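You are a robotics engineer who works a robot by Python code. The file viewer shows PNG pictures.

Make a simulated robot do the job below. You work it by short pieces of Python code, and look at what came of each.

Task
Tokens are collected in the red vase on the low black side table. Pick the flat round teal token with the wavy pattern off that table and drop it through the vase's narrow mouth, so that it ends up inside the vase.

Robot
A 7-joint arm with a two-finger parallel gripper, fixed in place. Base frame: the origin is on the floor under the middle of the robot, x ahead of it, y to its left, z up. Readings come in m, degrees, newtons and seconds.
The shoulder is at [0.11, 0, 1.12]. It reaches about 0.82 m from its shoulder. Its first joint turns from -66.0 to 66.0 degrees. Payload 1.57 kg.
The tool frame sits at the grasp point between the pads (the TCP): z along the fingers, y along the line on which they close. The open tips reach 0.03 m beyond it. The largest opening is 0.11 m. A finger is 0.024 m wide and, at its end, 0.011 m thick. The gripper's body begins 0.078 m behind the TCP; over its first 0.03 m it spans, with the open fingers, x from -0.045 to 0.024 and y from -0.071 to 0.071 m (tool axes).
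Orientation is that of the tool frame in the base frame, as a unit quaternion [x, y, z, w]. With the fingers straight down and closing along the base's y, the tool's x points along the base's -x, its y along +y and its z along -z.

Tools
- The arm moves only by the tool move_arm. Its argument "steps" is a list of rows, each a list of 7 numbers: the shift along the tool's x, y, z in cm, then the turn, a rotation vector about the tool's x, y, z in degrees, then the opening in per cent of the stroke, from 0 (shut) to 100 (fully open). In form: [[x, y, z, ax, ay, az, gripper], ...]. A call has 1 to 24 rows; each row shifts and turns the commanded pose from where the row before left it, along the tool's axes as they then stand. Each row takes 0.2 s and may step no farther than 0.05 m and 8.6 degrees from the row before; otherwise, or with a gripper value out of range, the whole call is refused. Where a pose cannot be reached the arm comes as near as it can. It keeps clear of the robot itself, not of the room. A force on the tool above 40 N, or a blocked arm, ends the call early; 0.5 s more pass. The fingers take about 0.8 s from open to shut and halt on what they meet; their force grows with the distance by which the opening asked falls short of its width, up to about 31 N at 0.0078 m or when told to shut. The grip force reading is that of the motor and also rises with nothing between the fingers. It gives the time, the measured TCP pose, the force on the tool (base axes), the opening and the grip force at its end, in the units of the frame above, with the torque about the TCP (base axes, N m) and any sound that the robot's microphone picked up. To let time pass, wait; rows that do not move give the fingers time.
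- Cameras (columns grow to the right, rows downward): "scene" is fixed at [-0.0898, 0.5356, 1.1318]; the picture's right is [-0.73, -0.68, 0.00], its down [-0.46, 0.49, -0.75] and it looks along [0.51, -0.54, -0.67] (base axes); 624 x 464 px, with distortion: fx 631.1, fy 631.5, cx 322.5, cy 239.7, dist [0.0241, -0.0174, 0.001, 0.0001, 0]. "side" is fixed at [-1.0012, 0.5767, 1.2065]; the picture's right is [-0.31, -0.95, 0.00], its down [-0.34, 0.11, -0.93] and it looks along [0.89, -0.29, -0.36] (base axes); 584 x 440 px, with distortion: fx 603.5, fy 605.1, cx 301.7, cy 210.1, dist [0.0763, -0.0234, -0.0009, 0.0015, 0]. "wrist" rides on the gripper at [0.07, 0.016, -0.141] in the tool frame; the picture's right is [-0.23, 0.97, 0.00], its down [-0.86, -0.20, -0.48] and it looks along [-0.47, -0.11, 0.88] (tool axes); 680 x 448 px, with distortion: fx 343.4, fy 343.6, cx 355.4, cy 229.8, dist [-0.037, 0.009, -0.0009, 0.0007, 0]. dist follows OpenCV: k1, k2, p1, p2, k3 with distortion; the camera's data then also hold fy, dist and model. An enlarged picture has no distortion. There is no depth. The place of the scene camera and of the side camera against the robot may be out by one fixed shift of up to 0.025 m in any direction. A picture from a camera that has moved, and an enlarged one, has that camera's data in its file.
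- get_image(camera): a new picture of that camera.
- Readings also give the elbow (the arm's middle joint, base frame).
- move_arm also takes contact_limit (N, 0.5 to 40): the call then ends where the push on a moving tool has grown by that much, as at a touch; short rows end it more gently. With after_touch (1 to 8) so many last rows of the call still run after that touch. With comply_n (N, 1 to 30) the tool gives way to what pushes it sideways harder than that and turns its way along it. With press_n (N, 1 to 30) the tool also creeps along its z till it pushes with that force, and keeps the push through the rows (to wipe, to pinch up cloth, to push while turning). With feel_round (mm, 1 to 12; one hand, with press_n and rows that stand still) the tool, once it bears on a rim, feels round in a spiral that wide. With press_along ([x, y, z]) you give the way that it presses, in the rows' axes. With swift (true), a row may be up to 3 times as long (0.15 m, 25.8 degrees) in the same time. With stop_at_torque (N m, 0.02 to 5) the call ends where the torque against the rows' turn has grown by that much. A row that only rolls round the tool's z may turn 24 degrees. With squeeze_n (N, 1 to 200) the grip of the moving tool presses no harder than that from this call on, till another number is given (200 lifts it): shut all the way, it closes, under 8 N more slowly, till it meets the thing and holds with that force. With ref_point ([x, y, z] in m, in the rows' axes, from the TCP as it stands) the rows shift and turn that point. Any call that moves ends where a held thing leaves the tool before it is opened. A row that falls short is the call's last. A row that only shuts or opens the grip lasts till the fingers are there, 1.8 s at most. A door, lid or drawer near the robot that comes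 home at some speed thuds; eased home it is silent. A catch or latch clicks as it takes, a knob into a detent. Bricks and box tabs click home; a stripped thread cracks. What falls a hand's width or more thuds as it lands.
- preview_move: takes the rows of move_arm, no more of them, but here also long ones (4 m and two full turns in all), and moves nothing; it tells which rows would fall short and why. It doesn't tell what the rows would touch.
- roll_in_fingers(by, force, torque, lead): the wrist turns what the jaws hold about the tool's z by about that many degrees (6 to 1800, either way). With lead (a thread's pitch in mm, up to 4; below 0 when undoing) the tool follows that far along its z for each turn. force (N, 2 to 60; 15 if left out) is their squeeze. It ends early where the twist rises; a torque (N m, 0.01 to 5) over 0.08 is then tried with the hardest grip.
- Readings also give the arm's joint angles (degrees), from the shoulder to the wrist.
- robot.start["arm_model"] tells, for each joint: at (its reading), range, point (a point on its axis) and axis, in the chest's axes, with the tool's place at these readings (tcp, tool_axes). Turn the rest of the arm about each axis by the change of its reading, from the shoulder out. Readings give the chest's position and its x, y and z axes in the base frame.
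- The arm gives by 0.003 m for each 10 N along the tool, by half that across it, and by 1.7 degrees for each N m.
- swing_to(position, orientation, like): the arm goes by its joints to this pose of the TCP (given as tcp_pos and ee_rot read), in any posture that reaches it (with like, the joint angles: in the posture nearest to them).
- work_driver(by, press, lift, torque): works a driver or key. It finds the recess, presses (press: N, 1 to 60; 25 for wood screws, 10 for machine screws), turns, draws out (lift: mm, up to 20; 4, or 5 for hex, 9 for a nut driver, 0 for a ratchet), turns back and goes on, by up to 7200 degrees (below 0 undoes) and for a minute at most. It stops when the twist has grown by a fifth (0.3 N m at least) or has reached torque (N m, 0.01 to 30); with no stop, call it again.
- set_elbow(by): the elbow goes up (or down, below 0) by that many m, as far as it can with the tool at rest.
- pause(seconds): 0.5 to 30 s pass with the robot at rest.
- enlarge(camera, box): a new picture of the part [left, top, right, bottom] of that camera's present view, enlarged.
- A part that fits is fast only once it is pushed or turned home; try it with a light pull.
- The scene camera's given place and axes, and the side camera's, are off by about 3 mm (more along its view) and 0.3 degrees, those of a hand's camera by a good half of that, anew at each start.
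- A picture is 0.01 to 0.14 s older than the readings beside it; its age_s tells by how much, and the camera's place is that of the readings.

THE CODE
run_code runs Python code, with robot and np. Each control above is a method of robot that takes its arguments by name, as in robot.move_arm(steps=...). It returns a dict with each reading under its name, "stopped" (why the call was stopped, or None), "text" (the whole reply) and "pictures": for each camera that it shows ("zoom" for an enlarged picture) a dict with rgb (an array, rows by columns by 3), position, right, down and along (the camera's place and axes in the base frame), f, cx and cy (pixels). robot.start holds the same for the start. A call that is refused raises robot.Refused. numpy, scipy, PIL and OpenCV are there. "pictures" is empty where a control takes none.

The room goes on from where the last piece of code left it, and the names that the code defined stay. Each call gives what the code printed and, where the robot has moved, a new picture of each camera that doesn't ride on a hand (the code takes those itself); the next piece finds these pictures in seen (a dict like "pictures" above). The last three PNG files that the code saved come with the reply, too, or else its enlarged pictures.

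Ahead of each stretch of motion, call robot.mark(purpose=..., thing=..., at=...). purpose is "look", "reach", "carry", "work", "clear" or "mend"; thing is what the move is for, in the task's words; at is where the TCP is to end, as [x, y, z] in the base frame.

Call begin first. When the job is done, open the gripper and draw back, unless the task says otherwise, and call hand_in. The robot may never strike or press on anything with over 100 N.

Request:
begin()

```text
The code runs in /workdir/runs/start0.
t: 0.0
tcp_pos: [0.2643, 0.2281, 0.7924]
ee_rot: [0.0, 1.0, 0.0, 0.0]
contact_force: [0.3, 1.4, -1.0]
torque: [0.0, -0.02, -0.02]
grip_width: 0.1099
finger_force: 0.0
joint angles: [-47.0, 59.3, 12.8, 123.1, 81.0, -11.1, -27.3]
elbow: [0.312, 0.2265, 1.2694]
chest position: [0.11, -0.0006, 1.1199]
chest axes: [[1.0, 0.0, 0.0], [0.0, 1.0, 0.0], [0.0, 0.0, 1.0]]
at 0 s; pictures: scene, side
```

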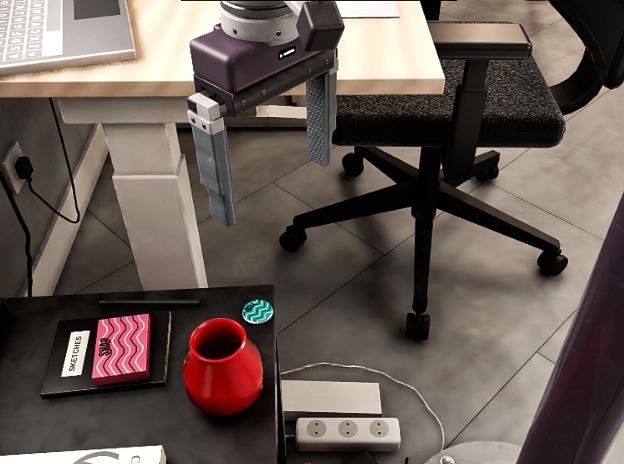

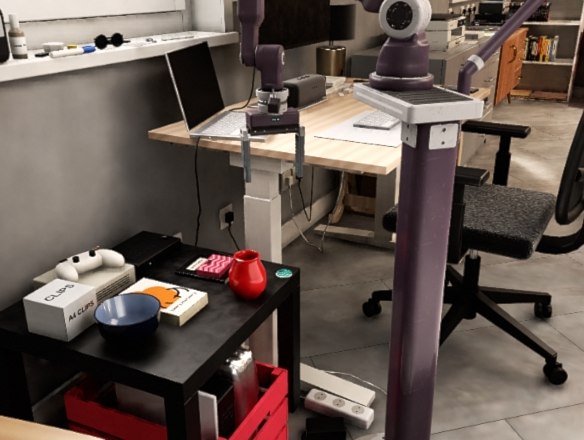

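```python
from PIL import Image
import cv2
print(robot.start.keys())
print(robot.start['text'])
print(robot.start['arm_model'])
for k,v in robot.start['pictures'].items():
    print(k,{a:b for a,b in v.items() if a!='rgb'})
w=robot.get_image(camera='wrist')
print({a:b for a,b in w['pictures']['wrist'].items() if a!='rgb'})
Image.fromarray(w['pictures']['wrist']['rgb']).save('w0.png')
z1=robot.enlarge(camera='scene',box=[170,280,310,420])
z2=robot.enlarge(camera='side',box=[215,235,310,310])
Image.fromarray(z1['pictures']['zoom']['rgb']).save('z1.png')
Image.fromarray(z2['pictures']['zoom']['rgb']).save('z2.png')
for z in (z1,z2): print({a:(b if a!='rgb' else b.shape) for a,b in z['pictures']['zoom'].items()})
```

```text
dict_keys(['stopped', 'text', 't', 'tcp_pos', 'ee_rot', 'contact_force', 'torque', 'grip_width', 'finger_force', 'joint angles', 'elbow', 'chest position', 'chest axes', 'pictures', 'arm_model'])
t: 0.0
tcp_pos: [0.2643, 0.2281, 0.7924]
ee_rot: [0.0, 1.0, 0.0, 0.0]
contact_force: [0.3, 1.4, -1.0]
torque: [0.0, -0.02, -0.02]
grip_width: 0.1099
finger_force: 0.0
joint angles: [-47.0, 59.3, 12.8, 123.1, 81.0, -11.1, -27.3]
elbow: [0.312, 0.2265, 1.2694]
chest position: [0.11, -0.0006, 1.1199]
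chest axes: [[1.0, 0.0, 0.0], [0.0, 1.0, 0.0], [0.0, 0.0, 1.0]]
{'at': [-46.96, 59.31, 12.81, 123.12, 81.03, -11.13, -27.28], 'range': [[-64.0, 64.0], [-84.0, 118.0], [-147.0, 147.0], [2.0, 147.0], [-164.0, 164.0], [-115.0, 115.0], [-172.0, 172.0]], 'point': [[0.0, 0.0, -0.114], [0.0, 0.0, 0.0], [0.0592, 0.0634, 0.0515], [0.2022, 0.2253, 0.1491], [0.2047, 0.2539, 0.0718], [0.1549, 0.2273, -0.0907], [0.1549, 0.2273, -0.1547]], 'axis': [[0.0, 0.0, -1.0], [-0.7309, 0.6825, 0.0], [0.5869, 0.6286, 0.5104], [-0.7899, 0.5828, 0.1907], [-0.172, 0.088, -0.9812], [0.4582, 0.8888, -0.0006], [-0.0004, -0.0005, -1.0]], 'slides': [False, False, False, False, False, False, False], 'tcp': [0.1548, 0.2272, -0.3277], 'tool_axes': [[-1.0, -0.0001, 0.0004], [-0.0001, 1.0, -0.0005], [-0.0004, -0.0005, -1.0]]}
scene {'position': array([-0.0898,  0.5356,  1.1318]), 'right': array([-0.7287, -0.6848,  0.    ]), 'down': array([-0.4568,  0.486 , -0.7451]), 'along': array([ 0.5102, -0.5429, -0.667 ]), 'f': 631.1, 'cx': 322.5, 'cy': 239.7, 'fy': 631.5, 'dist': array([ 0.0241, -0.0174,  0.001 ,  0.0001,  0.    ]), 'model': 'radial', 'age_s': 0.111}
wrist {'position': array([0.1957, 0.2432, 0.9336]), 'right': array([ 2.271e-01,  9.739e-01, -2.000e-04]), 'down': array([ 0.8559, -0.1994,  0.4771]), 'along': array([ 0.4646, -0.1086, -0.8789]), 'f': 343.4, 'cx': 355.4, 'cy': 229.8, 'fy': 343.6, 'dist': array([-0.037 ,  0.009 , -0.0009,  0.0007,  0.    ]), 'model': 'radial', 'age_s': 0.094}
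side {'position': array([-1.0012,  0.5767,  1.2065]), 'right': array([-0.3146, -0.9492,  0.    ]), 'down': array([-0.3406,  0.1129, -0.9334]), 'along': array([ 0.886 , -0.2936, -0.3588]), 'f': 603.5, 'cx': 301.7, 'cy': 210.1, 'fy': 605.1, 'dist': array([ 0.0763, -0.0234, -0.0009,  0.0015,  0.    ]), 'model': 'radial', 'age_s': 0.116}
{'position': array([0.1957, 0.2432, 0.9336]), 'right': array([ 2.271e-01,  9.739e-01, -2.000e-04]), 'down': array([ 0.8559, -0.1994,  0.4771]), 'along': array([ 0.4646, -0.1086, -0.8789]), 'f': 343.4, 'cx': 355.4, 'cy': 229.8, 'fy': 343.6, 'dist': array([-0.037 ,  0.009 , -0.0009,  0.0007,  0.    ]), 'model': 'radial', 'age_s': 0.094}
{'position': array([-0.0898,  0.5356,  1.1318]), 'right': array([-0.7287, -0.6848,  0.    ]), 'down': array([-0.4568,  0.486 , -0.7451]), 'along': array([ 0.5102, -0.5429, -0.667 ]), 'f': 2073.8, 'cx': 582.6, 'cy': -132.0, 'age_s': 0.111, 'rgb': (458, 624, 3)}
{'position': array([-1.0012,  0.5767,  1.2065]), 'right': array([-0.3146, -0.9492,  0.    ]), 'down': array([-0.3406,  0.1129, -0.9334]), 'along': array([ 0.886 , -0.2936, -0.3588]), 'f': 3579.5, 'cx': 524.1, 'cy': -147.4, 'age_s': 0.116, 'rgb': (443, 584, 3)}
at 0 s; pictures: w0.png, z1.png, z2.png
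```

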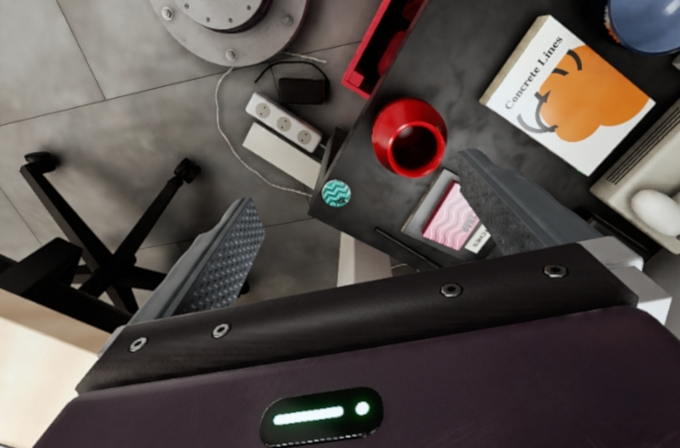

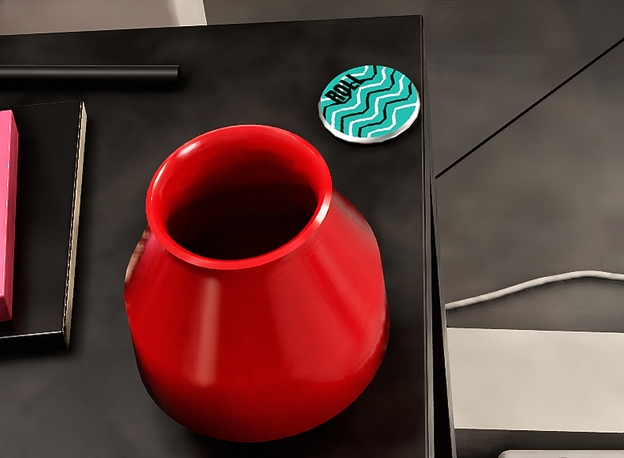

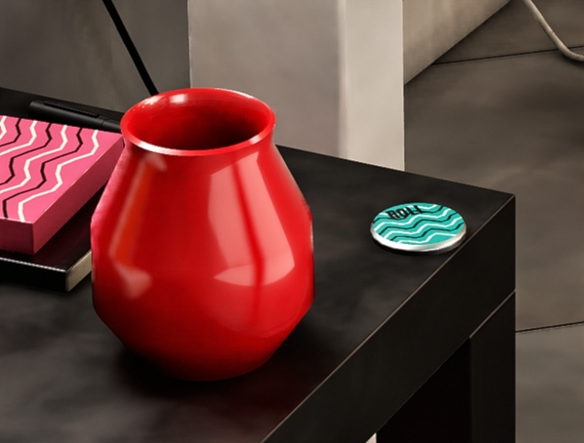

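```python
def zoom(cam,box,name=None):
    p=robot.enlarge(camera=cam,box=box)['pictures']['zoom']
    if name: Image.fromarray(p['rgb']).save(name)
    print(name,{a:(b if a!='rgb' else b.shape) for a,b in p.items() if a in('f','cx','cy','rgb')})
    return p
ts=zoom('scene',[232,292,286,332],'ts.png')
td=zoom('side',[266,260,302,287],'td.png')
tw=zoom('wrist',[300,168,374,218],'tw.png')
```

```text
ts.png {'f': 7236.6, 'cx': 1039.5, 'cy': -598.4, 'rgb': (458, 624, 3)}
td.png {'f': 9358.6, 'cx': 565.9, 'cy': -758.7, 'rgb': (443, 584, 3)}
tw.png {'f': 3080.0, 'cx': 505.3, 'cy': 554.5, 'rgb': (449, 680, 3)}
at 0 s; pictures: ts.png, td.png, tw.png
```

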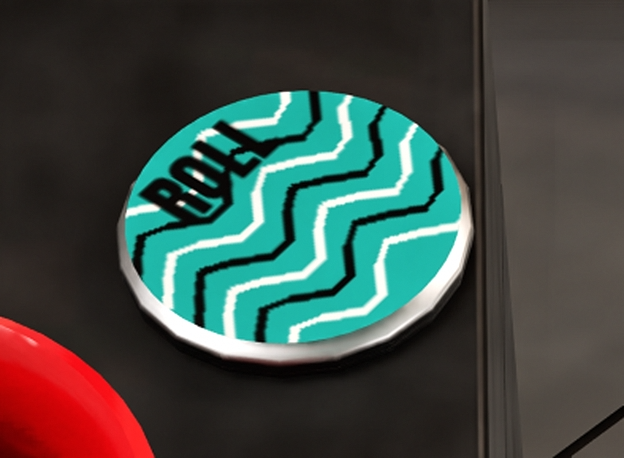

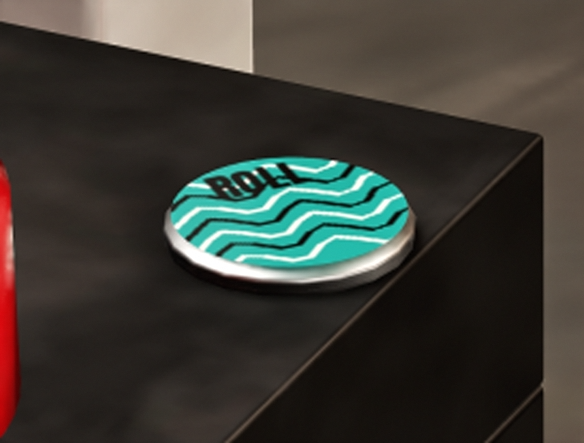

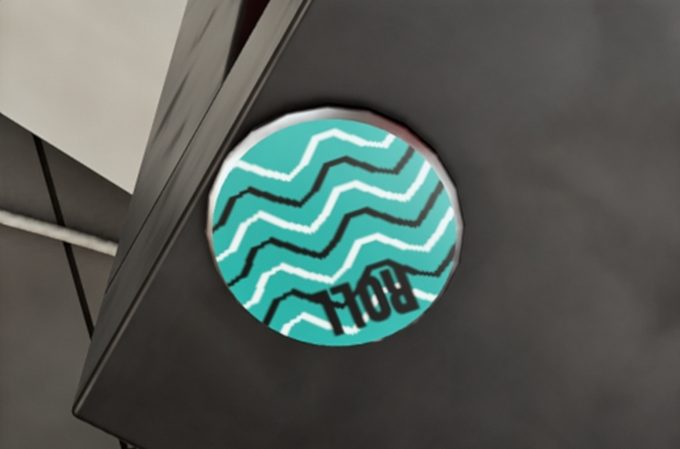

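```python
from scipy.optimize import least_squares
from scipy.spatial.transform import Rotation as Rot
def ray(p,u,v):
    if 'dist' in p:
        K=np.array([[p['f'],0,p['cx']],[0,p['fy'],p['cy']],[0,0,1]])
        x,y=cv2.undistortPoints(np.array([[[u,v]]],float),K,np.array(p['dist'])).ravel()
    else: x,y=(u-p['cx'])/p['f'],(v-p['cy'])/p['f']
    d=x*p['right']+y*p['down']+p['along']
    return np.array(p['position']),d/np.linalg.norm(d)
def proj(p,X,shift=0):
    d=np.atleast_2d(X)-(p['position']+shift)
    x=d@p['right']/(d@p['along']); y=d@p['down']/(d@p['along'])
    if 'dist' in p:
        k1,k2,p1,p2,k3=p['dist']; r2=x*x+y*y; s=1+k1*r2+k2*r2*r2
        x,y=x*s+2*p1*x*y+p2*(r2+2*x*x), y*s+p1*(r2+2*y*y)+2*p2*x*y
    return np.c_[p['cx']+p['f']*x,p['cy']+p.get('fy',p['f'])*y]
def tri(rays):
    A=np.zeros((3,3));b=np.zeros(3)
    for o,d in rays:
        M=np.eye(3)-np.outer(d,d);A+=M;b+=M@o
    X=np.linalg.solve(A,b)
    return X,[np.round((np.eye(3)-np.outer(d,d))@(X-o),4) for o,d in rays]
def onz(p,u,v,z,shift=0):
    o,d=ray(p,u,v); o=o+shift; return o+d*(z-o[2])/d[2]
def tealhull(p):
    hsv=cv2.cvtColor(p['rgb'],cv2.COLOR_RGB2HSV)
    m=((hsv[...,0]>75)&(hsv[...,0]<100)&(hsv[...,1]>90)&(hsv[...,2]>110)).astype(np.uint8)
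    m=cv2.morphologyEx(m,cv2.MORPH_OPEN,np.ones((2,2)))
    h=cv2.convexHull(np.argwhere(m)[:,::-1].astype(np.int32).copy())
    return h[:,0].astype(float),cv2.fitEllipse(h)
E={}
for n,p in (('s',ts),('d',td),('w',tw)):
    h,e=tealhull(p);E[n]=(h,e);print(n,e)
rs={n:ray(p,*E[n][1][0]) for n,p in (('s',ts),('d',td),('w',tw))}
for c in ('sd','sw','dw','sdw'):
    print(c,tri([rs[k] for k in c]))
vs=zoom('scene',[176,308,262,372],'vs.png')
vd=zoom('side',[222,240,272,278],'vd.png')
vw=zoom('wrist',[345,90,475,186],'vw.png')
```

```text
s ((293.87384033203125, 217.7901611328125), (251.16436767578125, 337.2967224121094), 82.70624542236328)
d ((290.5869140625, 213.1629180908203), (111.25617218017578, 236.9086456298828), 89.60052490234375)
w ((334.5621032714844, 233.71697998046875), (225.68336486816406, 243.6381072998047), 101.09982299804688)
sd (array([0.37642991, 0.17036947, 0.47607609]), [array([-0.    , -0.0005,  0.0003]), array([ 0.    ,  0.0005, -0.0003])])
sw (array([0.37230222, 0.17415642, 0.48162291]), [array([0., 0., 0.]), array([-0., -0., -0.])])
dw (array([0.37333478, 0.17224723, 0.4781424 ]), [array([ 0.0004,  0.0014, -0.0001]), array([-0.0004, -0.0014,  0.0001])])
sdw (array([0.3739309 , 0.17222796, 0.47806647]), [array([-0.0006, -0.0001, -0.0004]), array([0.0005, 0.0015, 0.0001]), array([ 0.0001, -0.0014,  0.0003])])
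vs.png {'f': 4530.0, 'cx': 1053.5, 'cy': -489.0, 'rgb': (458, 624, 3)}
vd.png {'f': 7049.6, 'cx': 930.5, 'cy': -348.2, 'rgb': (443, 584, 3)}
vw.png {'f': 1588.8, 'cx': 85.3, 'cy': 651.8, 'rgb': (449, 680, 3)}
at 0 s; pictures: vs.png, vd.png, vw.png
```

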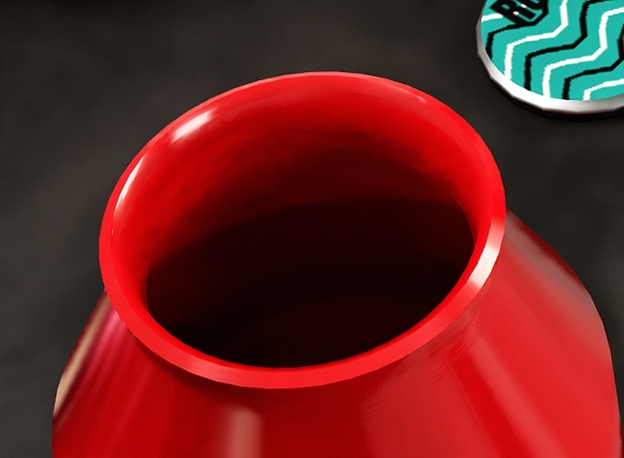

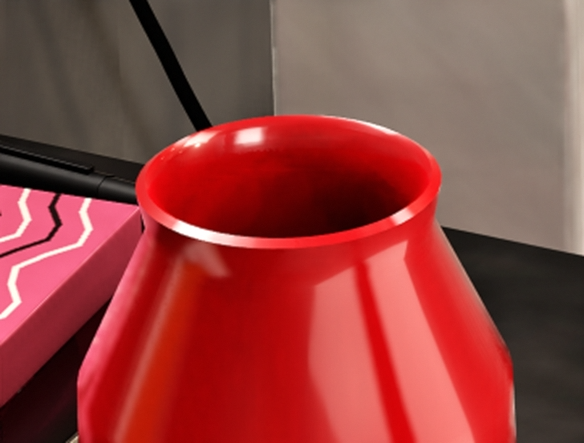

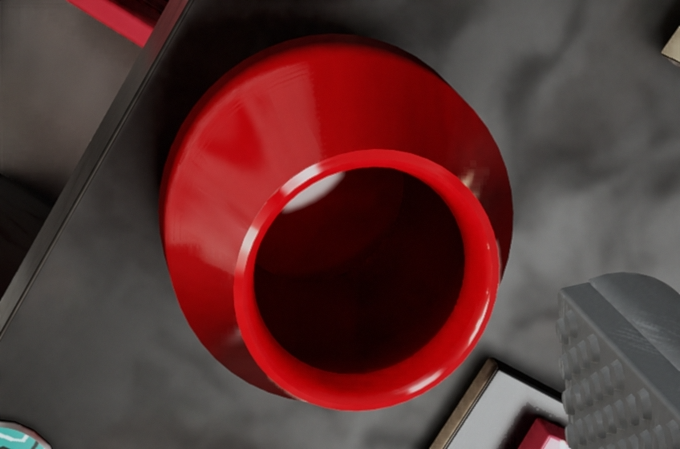

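```python
rim={'s':(vs,[(99,250),(110,200),(140,152),(190,109),(250,81),(330,71),(400,83),(460,118),(495,165),(506,215),(494,270),(460,318),(400,361),(330,384),(270,388),(200,374),(140,336),(110,295)]),
'd':(vd,[(136,191),(150,162),(200,132),(290,114),(370,125),(420,148),(441,178),(425,210),(380,233),(290,250),(200,241),(155,220)]),
'w':(vw,[(234,290),(245,235),(280,187),(330,157),(380,149),(430,160),(475,196),(500,255),(492,320),(460,368),(410,399),(350,411),(295,397),(252,357)])}
def fitcircle(data,x0,shift={}):
    def res(x):
        r=[]
        for k,(p,pts) in data.items():
            for u,v in pts:
                X=onz(p,u,v,x[2],shift.get(k,0)); r.append(np.hypot(*(X[:2]-x[:2]))-x[3])
        return np.array(r)
    s=least_squares(res,x0); return s.x,np.std(s.fun)
for c in ('sd','sw','dw','sdw'):
    print(c,'rim',fitcircle({k:rim[k] for k in c},[.3,.25,.58,.03]))
tok={'s':(ts,E['s'][0]),'d':(td,E['d'][0]),'w':(tw,E['w'][0])}
for c in ('sd','sw','dw','sdw'):
    print(c,'tok',fitcircle({k:tok[k] for k in c},[.374,.172,.478,.02]))
fs=zoom('scene',[180,60,360,235],'fs.png')
fd=zoom('side',[225,105,325,190],'fd.png')
tcp=np.array(robot.start['tcp_pos'])
for p,n in ((fs,'fs.png'),(fd,'fd.png')):
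    im=p['rgb'].copy()
    for sy in (-1,1):
        for yy in (.055,.066):
            for xx in (-.012,.012):
                for zz in (-.03,0):
                    u,v=proj(p,tcp+[xx,sy*yy,zz])[0]; cv2.circle(im,(int(round(u)),int(round(v))),2,(0,255,0),-1)
    Image.fromarray(im).resize((im.shape[1]*2,im.shape[0]*2),Image.LANCZOS).save(n)
```

```text
sd rim (array([0.30648555, 0.28489596, 0.57552165, 0.03180207]), np.float64(0.0005828365844576216))
sw rim (array([0.30853014, 0.28356466, 0.57216866, 0.03126673]), np.float64(0.0007138747125079969))
dw rim (array([0.30746388, 0.28360686, 0.57492153, 0.03117494]), np.float64(0.001106294136978062))
sdw rim (array([0.30731663, 0.28413796, 0.57483925, 0.03137545]), np.float64(0.0010282275872198455))
sd tok (array([0.37595051, 0.17076068, 0.47679022, 0.0203448 ]), np.float64(0.00048013550871446587))
sw tok (array([0.37259491, 0.17396397, 0.48164792, 0.01970631]), np.float64(0.00044577362915944487))
dw tok (array([0.37371918, 0.17231055, 0.47820959, 0.01984624]), np.float64(0.0011398937521263405))
sdw tok (array([0.37439042, 0.17208828, 0.47801293, 0.02001399]), np.float64(0.0009955656162978523))
fs.png {'f': 1656.2, 'cx': 449.5, 'cy': 470.8, 'rgb': (458, 624, 3)}
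fd.png {'f': 3162.3, 'cx': 431.8, 'cy': 547.6, 'rgb': (443, 584, 3)}
at 0 s; pictures: fs.png, fd.png
```

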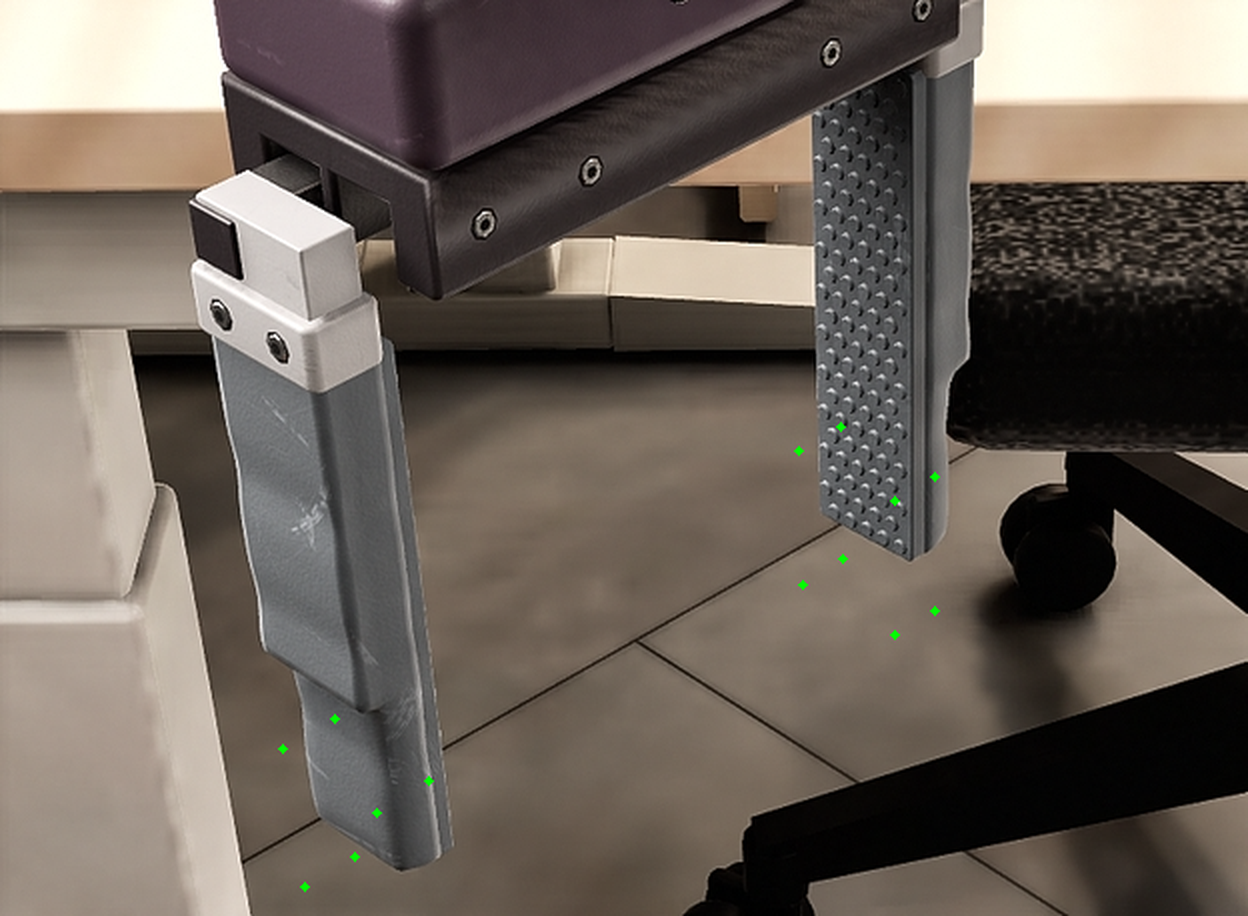

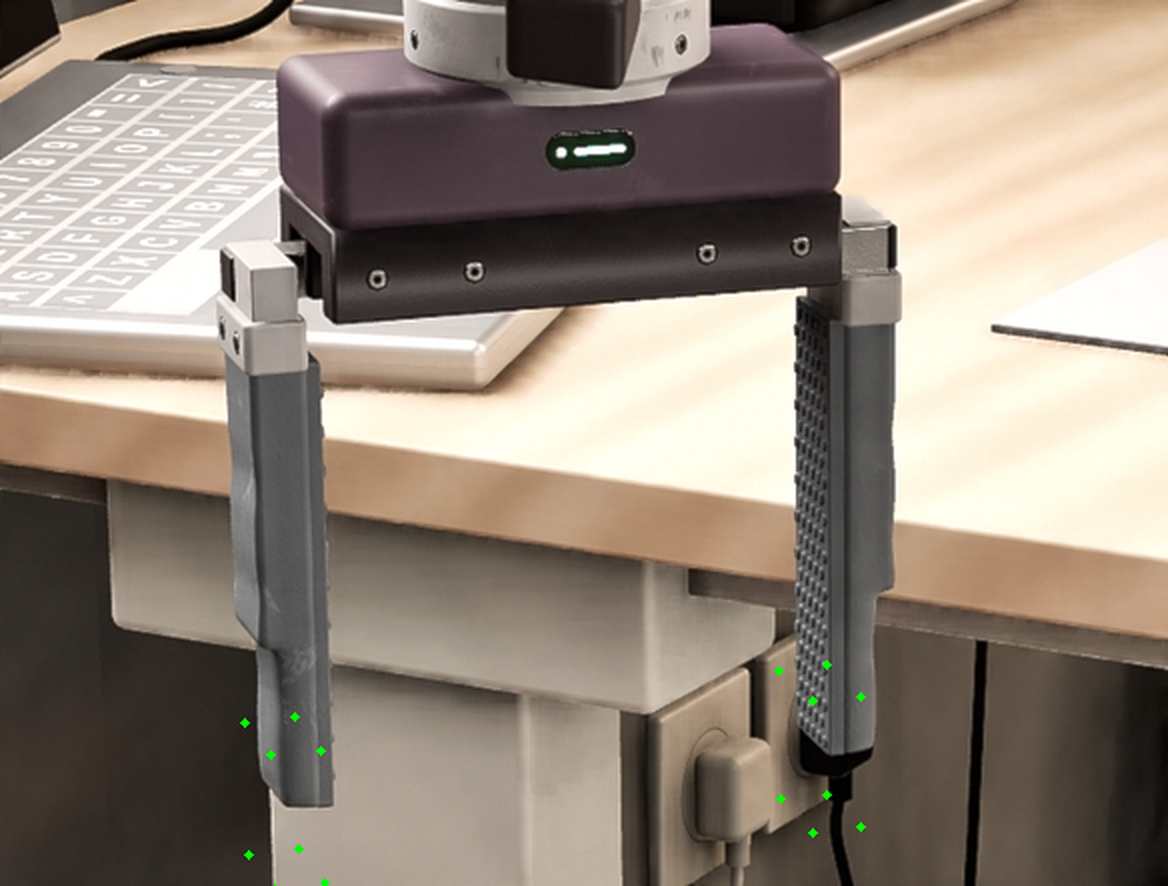

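```python
obs=[(fs,[-.012,-.055,-.03],(910,560)),(fs,[.012,-.055,-.03],(820,513)),(fs,[-.012,.055,-.03],(452,845)),
(fd,[-.012,-.055,-.03],(830,755)),(fd,[.012,-.055,-.03],(798,725)),(fd,[-.012,.055,-.03],(333,805))]
def res(s): return np.concatenate([proj(p,tcp+X,s)[0]-(np.array(uv)/2-.25) for p,X,uv in obs])
s=least_squares(res,[0,0,0]);print(s.x,np.round(s.fun,1)); SH=s.x
sh={'s':SH,'d':SH}
for c in ('sd','sw','dw','sdw'):
    print(c,'rim',fitcircle({k:rim[k] for k in c},[.3,.25,.58,.03],sh))
for c in ('sd','sw','dw','sdw'):
    print(c,'tok',fitcircle({k:tok[k] for k in c},[.374,.172,.478,.02],sh))
fw=zoom('wrist',[150,100,570,380])
im=fw['rgb'].copy()
for sy in (-1,1):
    for yy in (.055,.066):
        for xx in (-.012,.012):
            for zz in (-.03,0):
                u,v=proj(fw,tcp+[xx,sy*yy,zz])[0]; cv2.circle(im,(int(round(u)),int(round(v))),2,(0,255,0) if zz<0 else (255,0,0),-1)
Image.fromarray(im).resize((im.shape[1]*2,im.shape[0]*2),Image.LANCZOS).save('fw.png')
```

```text
[ 0.00280481  0.00198399 -0.01755903] [ 1.2 -0.3 -0.8 -2.4  2.4 -1.5 -2.4  1.6 -3.1  0.7  0.7  1.7]
sd rim (array([0.30929036, 0.28687995, 0.55796262, 0.03180207]), np.float64(0.0005828365844576233))
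sw rim (array([0.31357514, 0.28507202, 0.55256251, 0.03203544]), np.float64(0.0005267907290886597))
dw rim (array([0.313135  , 0.28533403, 0.55607011, 0.03205869]), np.float64(0.0005228602171989331))
sdw rim (array([0.3118451 , 0.28581125, 0.5563508 , 0.03189892]), np.float64(0.0010281376146760836))
sd tok (array([0.37875532, 0.17274467, 0.45923119, 0.0203448 ]), np.float64(0.0004801355087144334))
sw tok (array([0.38402098, 0.16936766, 0.45209429, 0.02047683]), np.float64(0.0001964148342581156))
dw tok (array([0.3822923 , 0.17062818, 0.45728758, 0.0204337 ]), np.float64(0.0003358228915781727))
sdw tok (array([0.38127153, 0.17132172, 0.45748043, 0.02036373]), np.float64(0.0009593551249659578))
None {'f': 540.7, 'cx': 332.9, 'cy': 207.5, 'rgb': (449, 680, 3)}
at 0 s; pictures: fw.png
```

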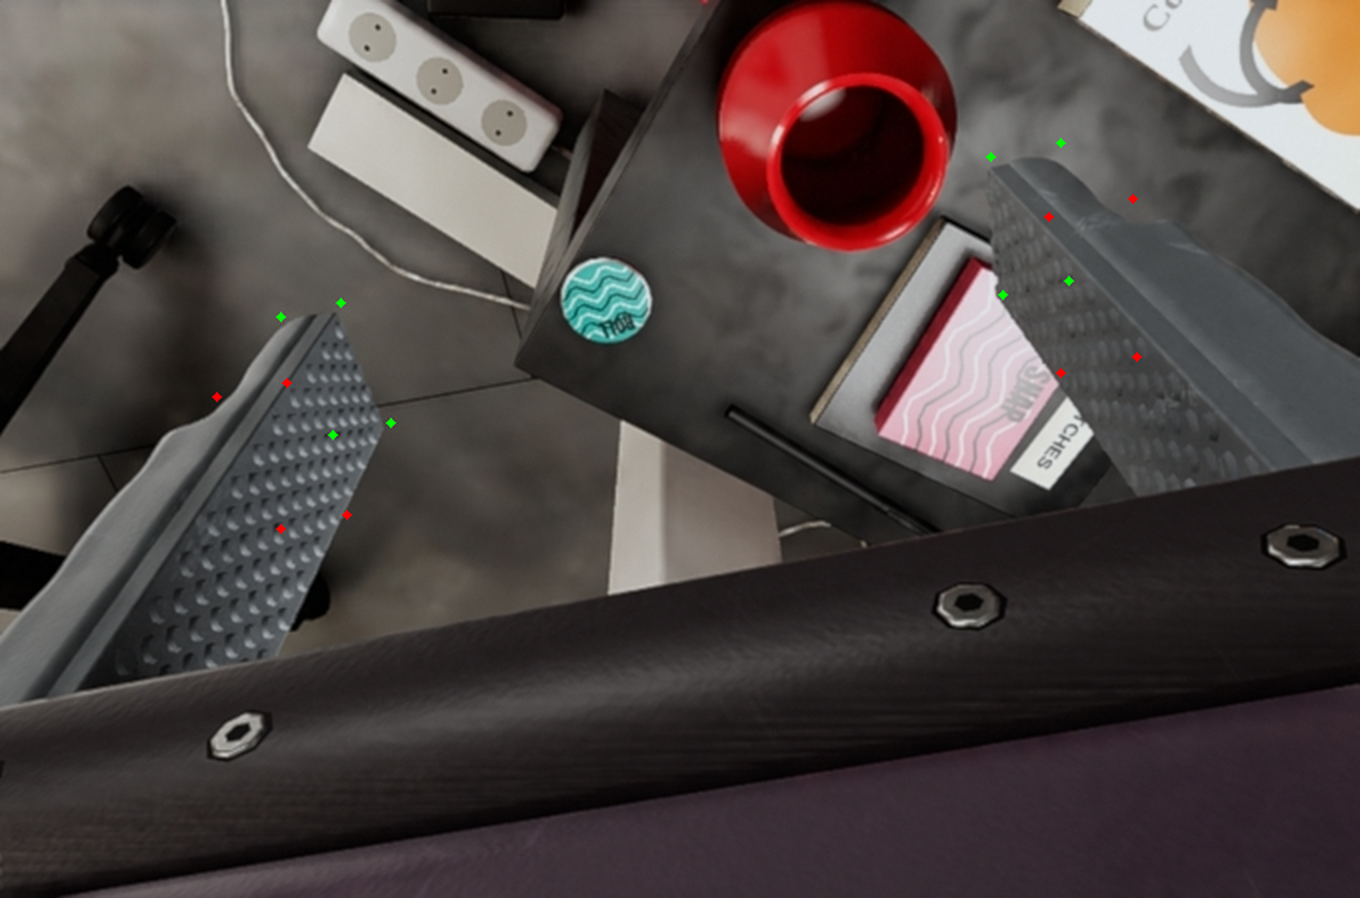

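```python
S=robot.start['pictures']['scene'];D=robot.start['pictures']['side'];W0=w['pictures']['wrist']
def rayS(p,u,v):
    o,d=ray(p,u,v);return o+SH,d
print('desk corner',tri([rayS(S,443,78),rayS(D,388,167)]))
for uv in ((0,83),(200,81),(443,78)): print(onz(S,*uv,0.72,SH))
for uv in ((0,290),(95,355)): print('w',onz(W0,*uv,0.72))
Z1=z1['pictures']['zoom'];Z2=z2['pictures']['zoom']
print('table corner',tri([rayS(Z1,422,15),rayS(td,541,135),ray(tw,75,413)]))
print('edge', onz(tw,75,413,.45),onz(tw,305,0,.45),onz(tw,140,447,.45))
# token outer outline in wrist
pts=[(207,232),(212,190),(240,143),(285,114),(330,106),(372,112),(430,150),(458,197),(463,238),(450,277)]
for z in (.452,.455,.458):
    P=np.array([onz(tw,u,v,z) for u,v in pts])
    s=least_squares(lambda x:np.hypot(P[:,0]-x[0],P[:,1]-x[1])-x[2],[.38,.17,.02]);print(z,s.x)
pts=[(254,285),(265,238),(290,205),(340,172),(385,168),(430,187),(458,225),(465,265),(450,315),(410,358),(350,374),(295,357),(265,322)]
for z in (.54,.545,.55):
    P=np.array([onz(vw,u,v,z) for u,v in pts])
    s=least_squares(lambda x:np.hypot(P[:,0]-x[0],P[:,1]-x[1])-x[2],[.38,.17,.02]);print('throat',z,s.x,np.std(s.fun))
def boost(p,name,g=0.5,k=2):
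    im=(255*(p['rgb']/255.)**g).astype(np.uint8)
    Image.fromarray(im).resize((im.shape[1]*k,im.shape[0]*k),Image.LANCZOS).save(name)
boost(td,'td.png');boost(ts,'ts.png')
```

```text
desk corner (array([ 0.28301074, -0.06770284,  0.75445141]), [array([ 0.0001, -0.0007,  0.0013]), array([-0.0001,  0.0007, -0.0013])])
[0.72419338 0.28047244 0.72      ]
[0.54220092 0.10048871 0.72      ]
[ 0.31688201 -0.12242182  0.72      ]
w [ 0.29751042 -0.07733031  0.72      ]
w [ 0.381228   -0.04373503  0.72      ]
table corner (array([0.40547072, 0.11792493, 0.45229883]), [array([ 0.0006, -0.0004,  0.0007]), array([-0.0003, -0.0001, -0.0004]), array([-0.0004,  0.0005, -0.0003])])
edge [0.40698242 0.11676873 0.45      ] [0.3439415 0.1750111 0.45     ] [0.41591434 0.1259361  0.45      ]
0.452 [0.38276365 0.16995453 0.02147251]
0.455 [0.38159839 0.17041079 0.02133875]
0.458 [0.38043313 0.17086705 0.021205  ]
throat 0.54 [0.31493328 0.28576323 0.02599512] 0.00028917718391920707
throat 0.545 [0.31341863 0.28522254 0.02566489] 0.0002855036932698247
throat 0.55 [0.31190398 0.28468185 0.02533467] 0.0002818302026204453
at 0 s; pictures: td.png, ts.png
```

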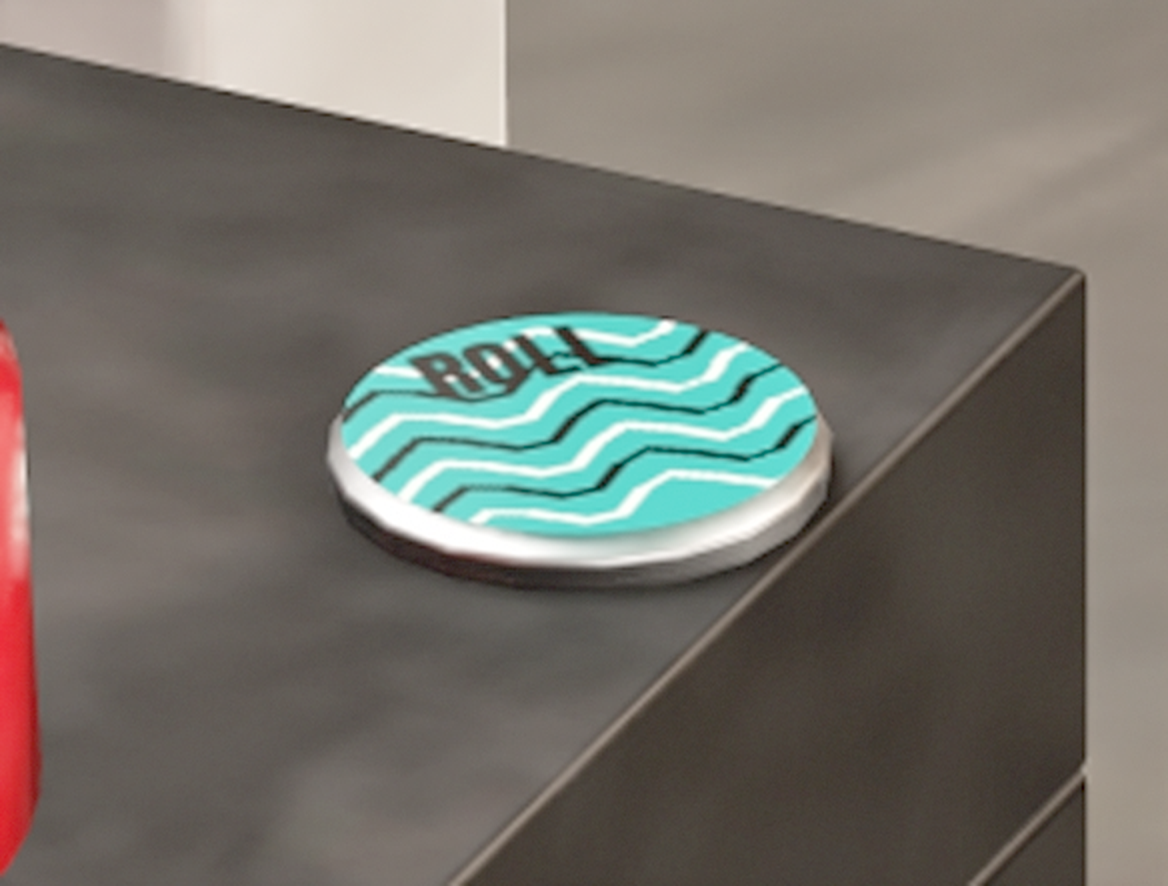

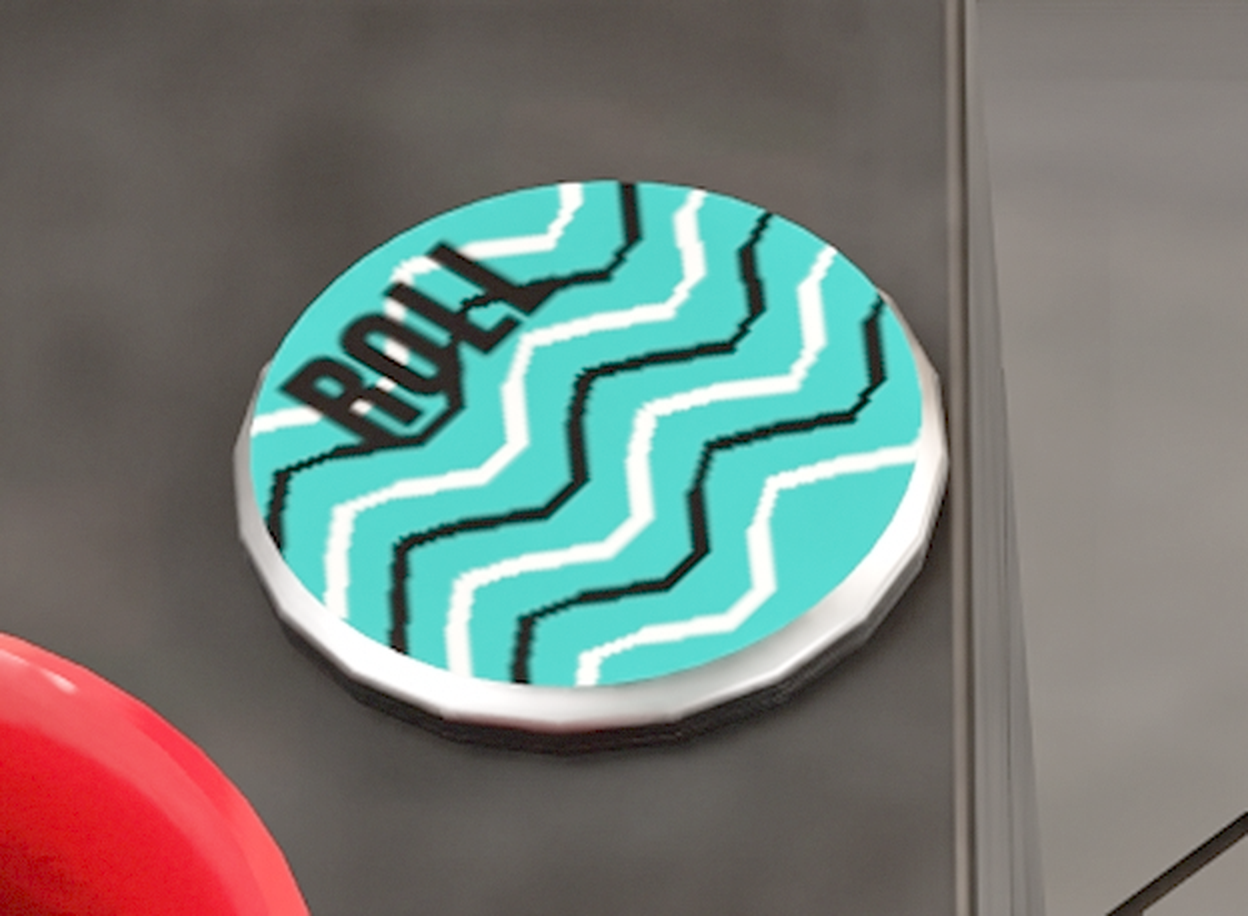

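```python
cur=robot.start
R0=Rot.from_quat([0,1,0,0])
def rows_from(p0,pts,grips,R=R0):
    rows=[];p=np.array(p0,float)
    for q,g in zip(pts,grips):
        d=R.inv().apply(np.array(q)-p)*100;p=np.array(q)
        rows.append([*map(float,d),0,0,0,float(g)])
    return rows
def bez(ctrl,n):
    ctrl=np.array(ctrl,float);t=np.linspace(0,1,400)[:,None]
    P=[np.repeat(c[None],400,0) for c in ctrl]
    while len(P)>1:P=[(1-t)*a+t*b for a,b in zip(P[:-1],P[1:])]
    P=P[0];L=np.r_[0,np.cumsum(np.linalg.norm(np.diff(P,axis=0),axis=1))]
    u=np.arange(1,n+1)/n;s=(3*u**2-2*u**3)*L[-1]
    return np.c_[[np.interp(s,L,P[:,i]) for i in range(3)]].T
hover=np.array([.3815,.1705,.525])
p0=np.array(cur['tcp_pos'])
pts=bez([p0,[.3815,.1705,.68],hover],12)
rows=rows_from(p0,pts,np.linspace(100,58,13)[1:])
print(np.round(rows,2))
print(robot.preview_move(steps=rows+[[0,0,4.3,0,0,0,58],[0,0,-12,0,0,0,58],[6.85,11.5,0,0,0,0,58]])['text'])
```

```text
[[-4.10e-01 -2.00e-01  4.00e-01  0.00e+00  0.00e+00  0.00e+00  9.65e+01]
 [-1.11e+00 -5.50e-01  1.13e+00  0.00e+00  0.00e+00  0.00e+00  9.30e+01]
 [-1.60e+00 -7.90e-01  1.79e+00  0.00e+00  0.00e+00  0.00e+00  8.95e+01]
 [-1.87e+00 -9.20e-01  2.39e+00  0.00e+00  0.00e+00  0.00e+00  8.60e+01]
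 [-1.90e+00 -9.30e-01  2.90e+00  0.00e+00  0.00e+00  0.00e+00  8.25e+01]
 [-1.71e+00 -8.40e-01  3.30e+00  0.00e+00  0.00e+00  0.00e+00  7.90e+01]
 [-1.36e+00 -6.70e-01  3.49e+00  0.00e+00  0.00e+00  0.00e+00  7.55e+01]
 [-9.30e-01 -4.60e-01  3.44e+00  0.00e+00  0.00e+00  0.00e+00  7.20e+01]
 [-5.30e-01 -2.60e-01  3.11e+00  0.00e+00  0.00e+00  0.00e+00  6.85e+01]
 [-2.30e-01 -1.10e-01  2.51e+00  0.00e+00  0.00e+00  0.00e+00  6.50e+01]
 [-6.00e-02 -3.00e-02  1.67e+00  0.00e+00  0.00e+00  0.00e+00  6.15e+01]
 [-0.00e+00 -0.00e+00  6.10e-01  0.00e+00  0.00e+00  0.00e+00  5.80e+01]]
every row is in reach
at 0 s; pictures: scene, side
```

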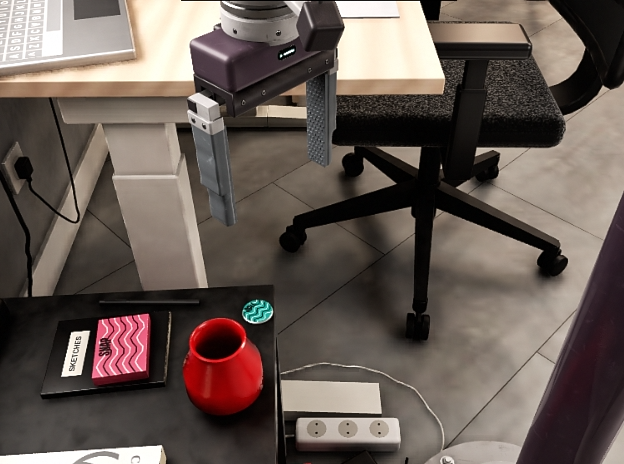

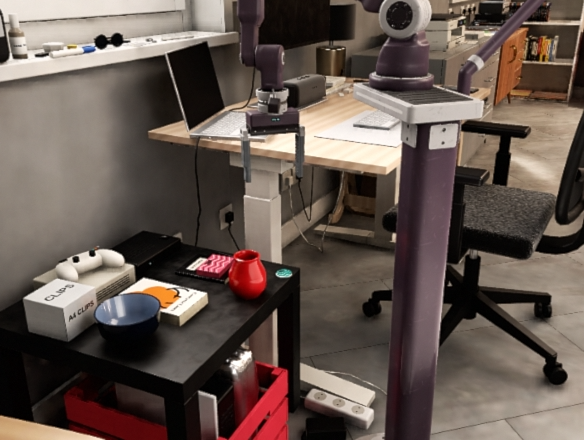

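```python
nd=np.array([-.703,.711]);c0=np.array([.283,-.0677])
for uv in ((0,83),(200,81),(443,78)):
    X=onz(S,*uv,0.7545,SH);print(X,(X[:2]-c0)@nd)
for a,b in (((180,175),(266,199)),((113,176),(245,197))):
    X,r=tri([rayS(S,*a),rayS(D,*b)]);print('leg',X,r,(X[:2]-c0)@nd)
pts=bez([p0,[.365,.176,.60],hover],12)
gr=np.linspace(100,58,10)[1:].tolist()+[58]*3
for q,g in zip(pts,gr):
    f=q[:2]+[-.012,g*.0011/2+.02]
    print(np.round(q,3),'desk',round((q[:2]-c0)@nd,3),'finger-vase axis',round(np.hypot(*(f-[.313,.285])),3))
```

```text
[0.65320632 0.30297226 0.7545    ] 0.003292928797007113
[0.48714001 0.13873888 0.7545    ] 0.003267619839405346
[ 0.28153874 -0.06466476  0.7545    ] 0.0031853203246319933
leg [0.5051743  0.18055177 0.62709318] [array([-0.0001,  0.0028, -0.0021]), array([ 0.0001, -0.0028,  0.0021])] 0.02031847194404484
leg [0.60688328 0.21940042 0.59961994] [array([ 0.    , -0.0006,  0.0004]), array([-0.    ,  0.0006, -0.0004])] -0.023561542809238833
[0.267 0.227 0.787] desk 0.221 finger-vase axis 0.06
[0.274 0.223 0.773] desk 0.213 finger-vase axis 0.051
[0.285 0.217 0.752] desk 0.201 finger-vase axis 0.04
[0.299 0.21  0.725] desk 0.187 finger-vase axis 0.028
[0.314 0.203 0.695] desk 0.171 finger-vase axis 0.023
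[0.329 0.195 0.662] desk 0.154 finger-vase axis 0.031
[0.344 0.188 0.629] desk 0.139 finger-vase axis 0.045
[0.357 0.181 0.598] desk 0.125 finger-vase axis 0.059
[0.368 0.176 0.569] desk 0.113 finger-vase axis 0.072
[0.376 0.173 0.546] desk 0.106 finger-vase axis 0.079
[0.38  0.171 0.531] desk 0.101 finger-vase axis 0.083
[0.382 0.17  0.525] desk 0.1 finger-vase axis 0.084
at 0 s; pictures: none, as the robot has not moved
```

```python
robot.mark(purpose='reach',thing='teal token',at=[.3815,.1705,.482])
cur=robot.move_arm(steps=rows_from(p0,pts,gr));cmd=hover.copy()
print(cur['text'])
w1=robot.get_image(camera='wrist')['pictures']['wrist'];Image.fromarray(w1['rgb']).save('w1.png')
u,v=proj(w1,[.3815,.1705,.456])[0];print(u,v)
tw1=zoom('wrist',[int(u-70),int(v-46),int(u+70),int(v+46)],'tw1.png')
td1=zoom('side',[250,230,320,285],'td1.png')
```

```text
t: 2.8
tcp_pos: [0.3823, 0.171, 0.5248]
ee_rot: [-0.001, 1.0, 0.0, -0.001]
contact_force: [-0.6, -0.3, 0.2]
torque: [0.02, 0.02, -0.04]
grip_width: 0.0642
finger_force: 0.0
joint angles: [-40.4, 105.8, -5.0, 71.2, 58.1, 5.8, -16.3]
elbow: [0.3521, 0.2024, 1.0037]
joints allow a turn about the tool's z of: [200.0, -290.0]
chest position: [0.11, -0.0006, 1.1199]
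chest axes: [[1.0, 0.0, 0.0], [0.0, 1.0, 0.0], [0.0, 0.0, 1.0]]
357.60315420626995 172.31072262407713
tw1.png {'f': 1660.5, 'cx': 332.4, 'cy': 504.8, 'rgb': (449, 680, 3)}
td1.png {'f': 4877.2, 'cx': 426.7, 'cy': -160.6, 'rgb': (443, 584, 3)}
at 3 s; pictures: scene, side, w1.png, tw1.png, td1.png
```

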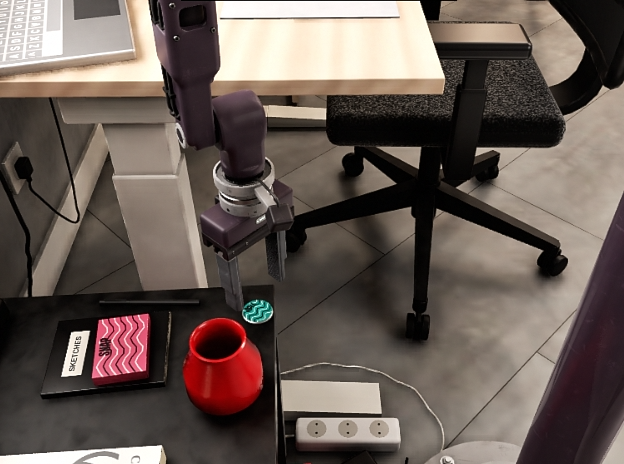

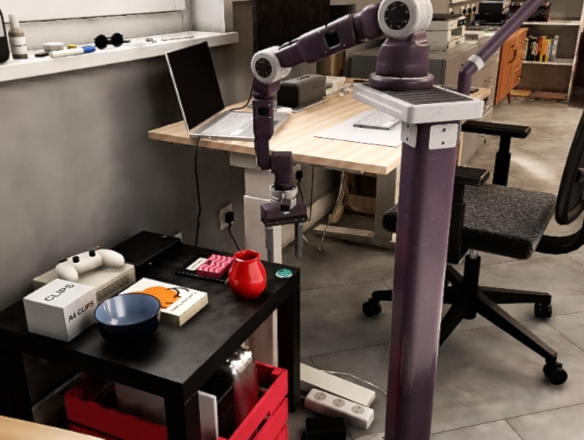

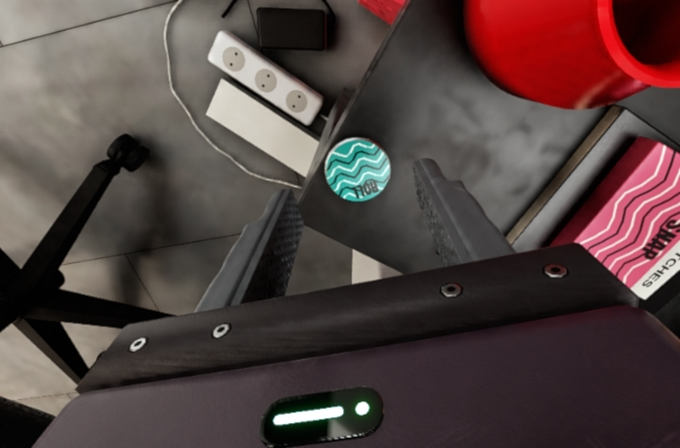

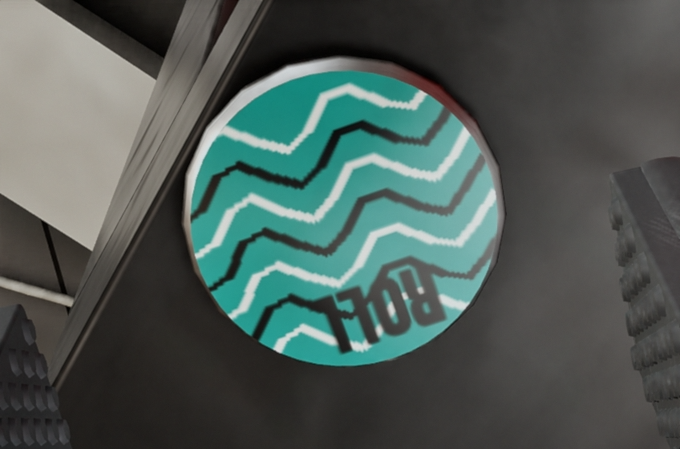

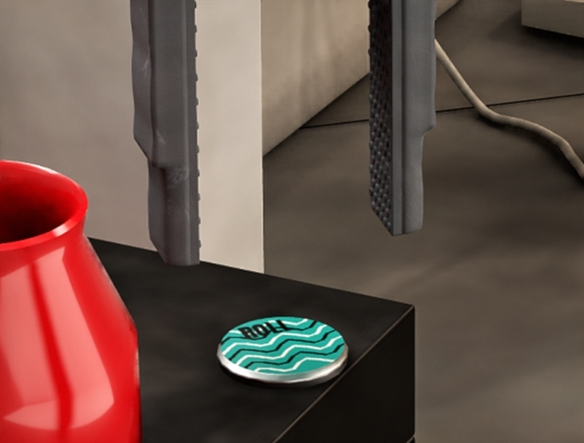

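```python
def tealhull(p,smin=70,vmin=80):
    hsv=cv2.cvtColor(p['rgb'],cv2.COLOR_RGB2HSV)
    m=((hsv[...,0]>75)&(hsv[...,0]<100)&(hsv[...,1]>smin)&(hsv[...,2]>vmin)).astype(np.uint8)
    m=cv2.morphologyEx(m,cv2.MORPH_OPEN,np.ones((3,3)))
    h=cv2.convexHull(np.argwhere(m)[:,::-1].astype(np.int32).copy())
    return h[:,0].astype(float),cv2.fitEllipse(h)
h1,e1=tealhull(tw1);print(e1)
h0,e0=tealhull(tw,90,110)
print(fitcircle({'w':(tw,h0),'w1':(tw1,h1)},[.38,.17,.456,.02]))
ts1=zoom('scene',[215,265,300,328]);td1=zoom('side',[262,250,306,283])
boost(ts1,'ts1.png',.6);boost(td1,'td1.png',.6)
fw1=zoom('wrist',[260,120,450,245]);boost(fw1,'fw1.png',.6)
```

```text
((343.07635498046875, 218.29180908203125), (296.0965576171875, 305.6080322265625), 87.98979949951172)
(array([0.37938912, 0.17109249, 0.46279152, 0.01975059]), np.float64(0.0004078607867265704))
None {'f': 4595.6, 'cx': 784.8, 'cy': -183.7, 'rgb': (458, 624, 3)}
None {'f': 8004.1, 'cx': 526.8, 'cy': -524.6, 'rgb': (443, 584, 3)}
None {'f': 1221.8, 'cx': 341.7, 'cy': 393.6, 'rgb': (449, 680, 3)}
at 3 s; pictures: ts1.png, td1.png, fw1.png
```

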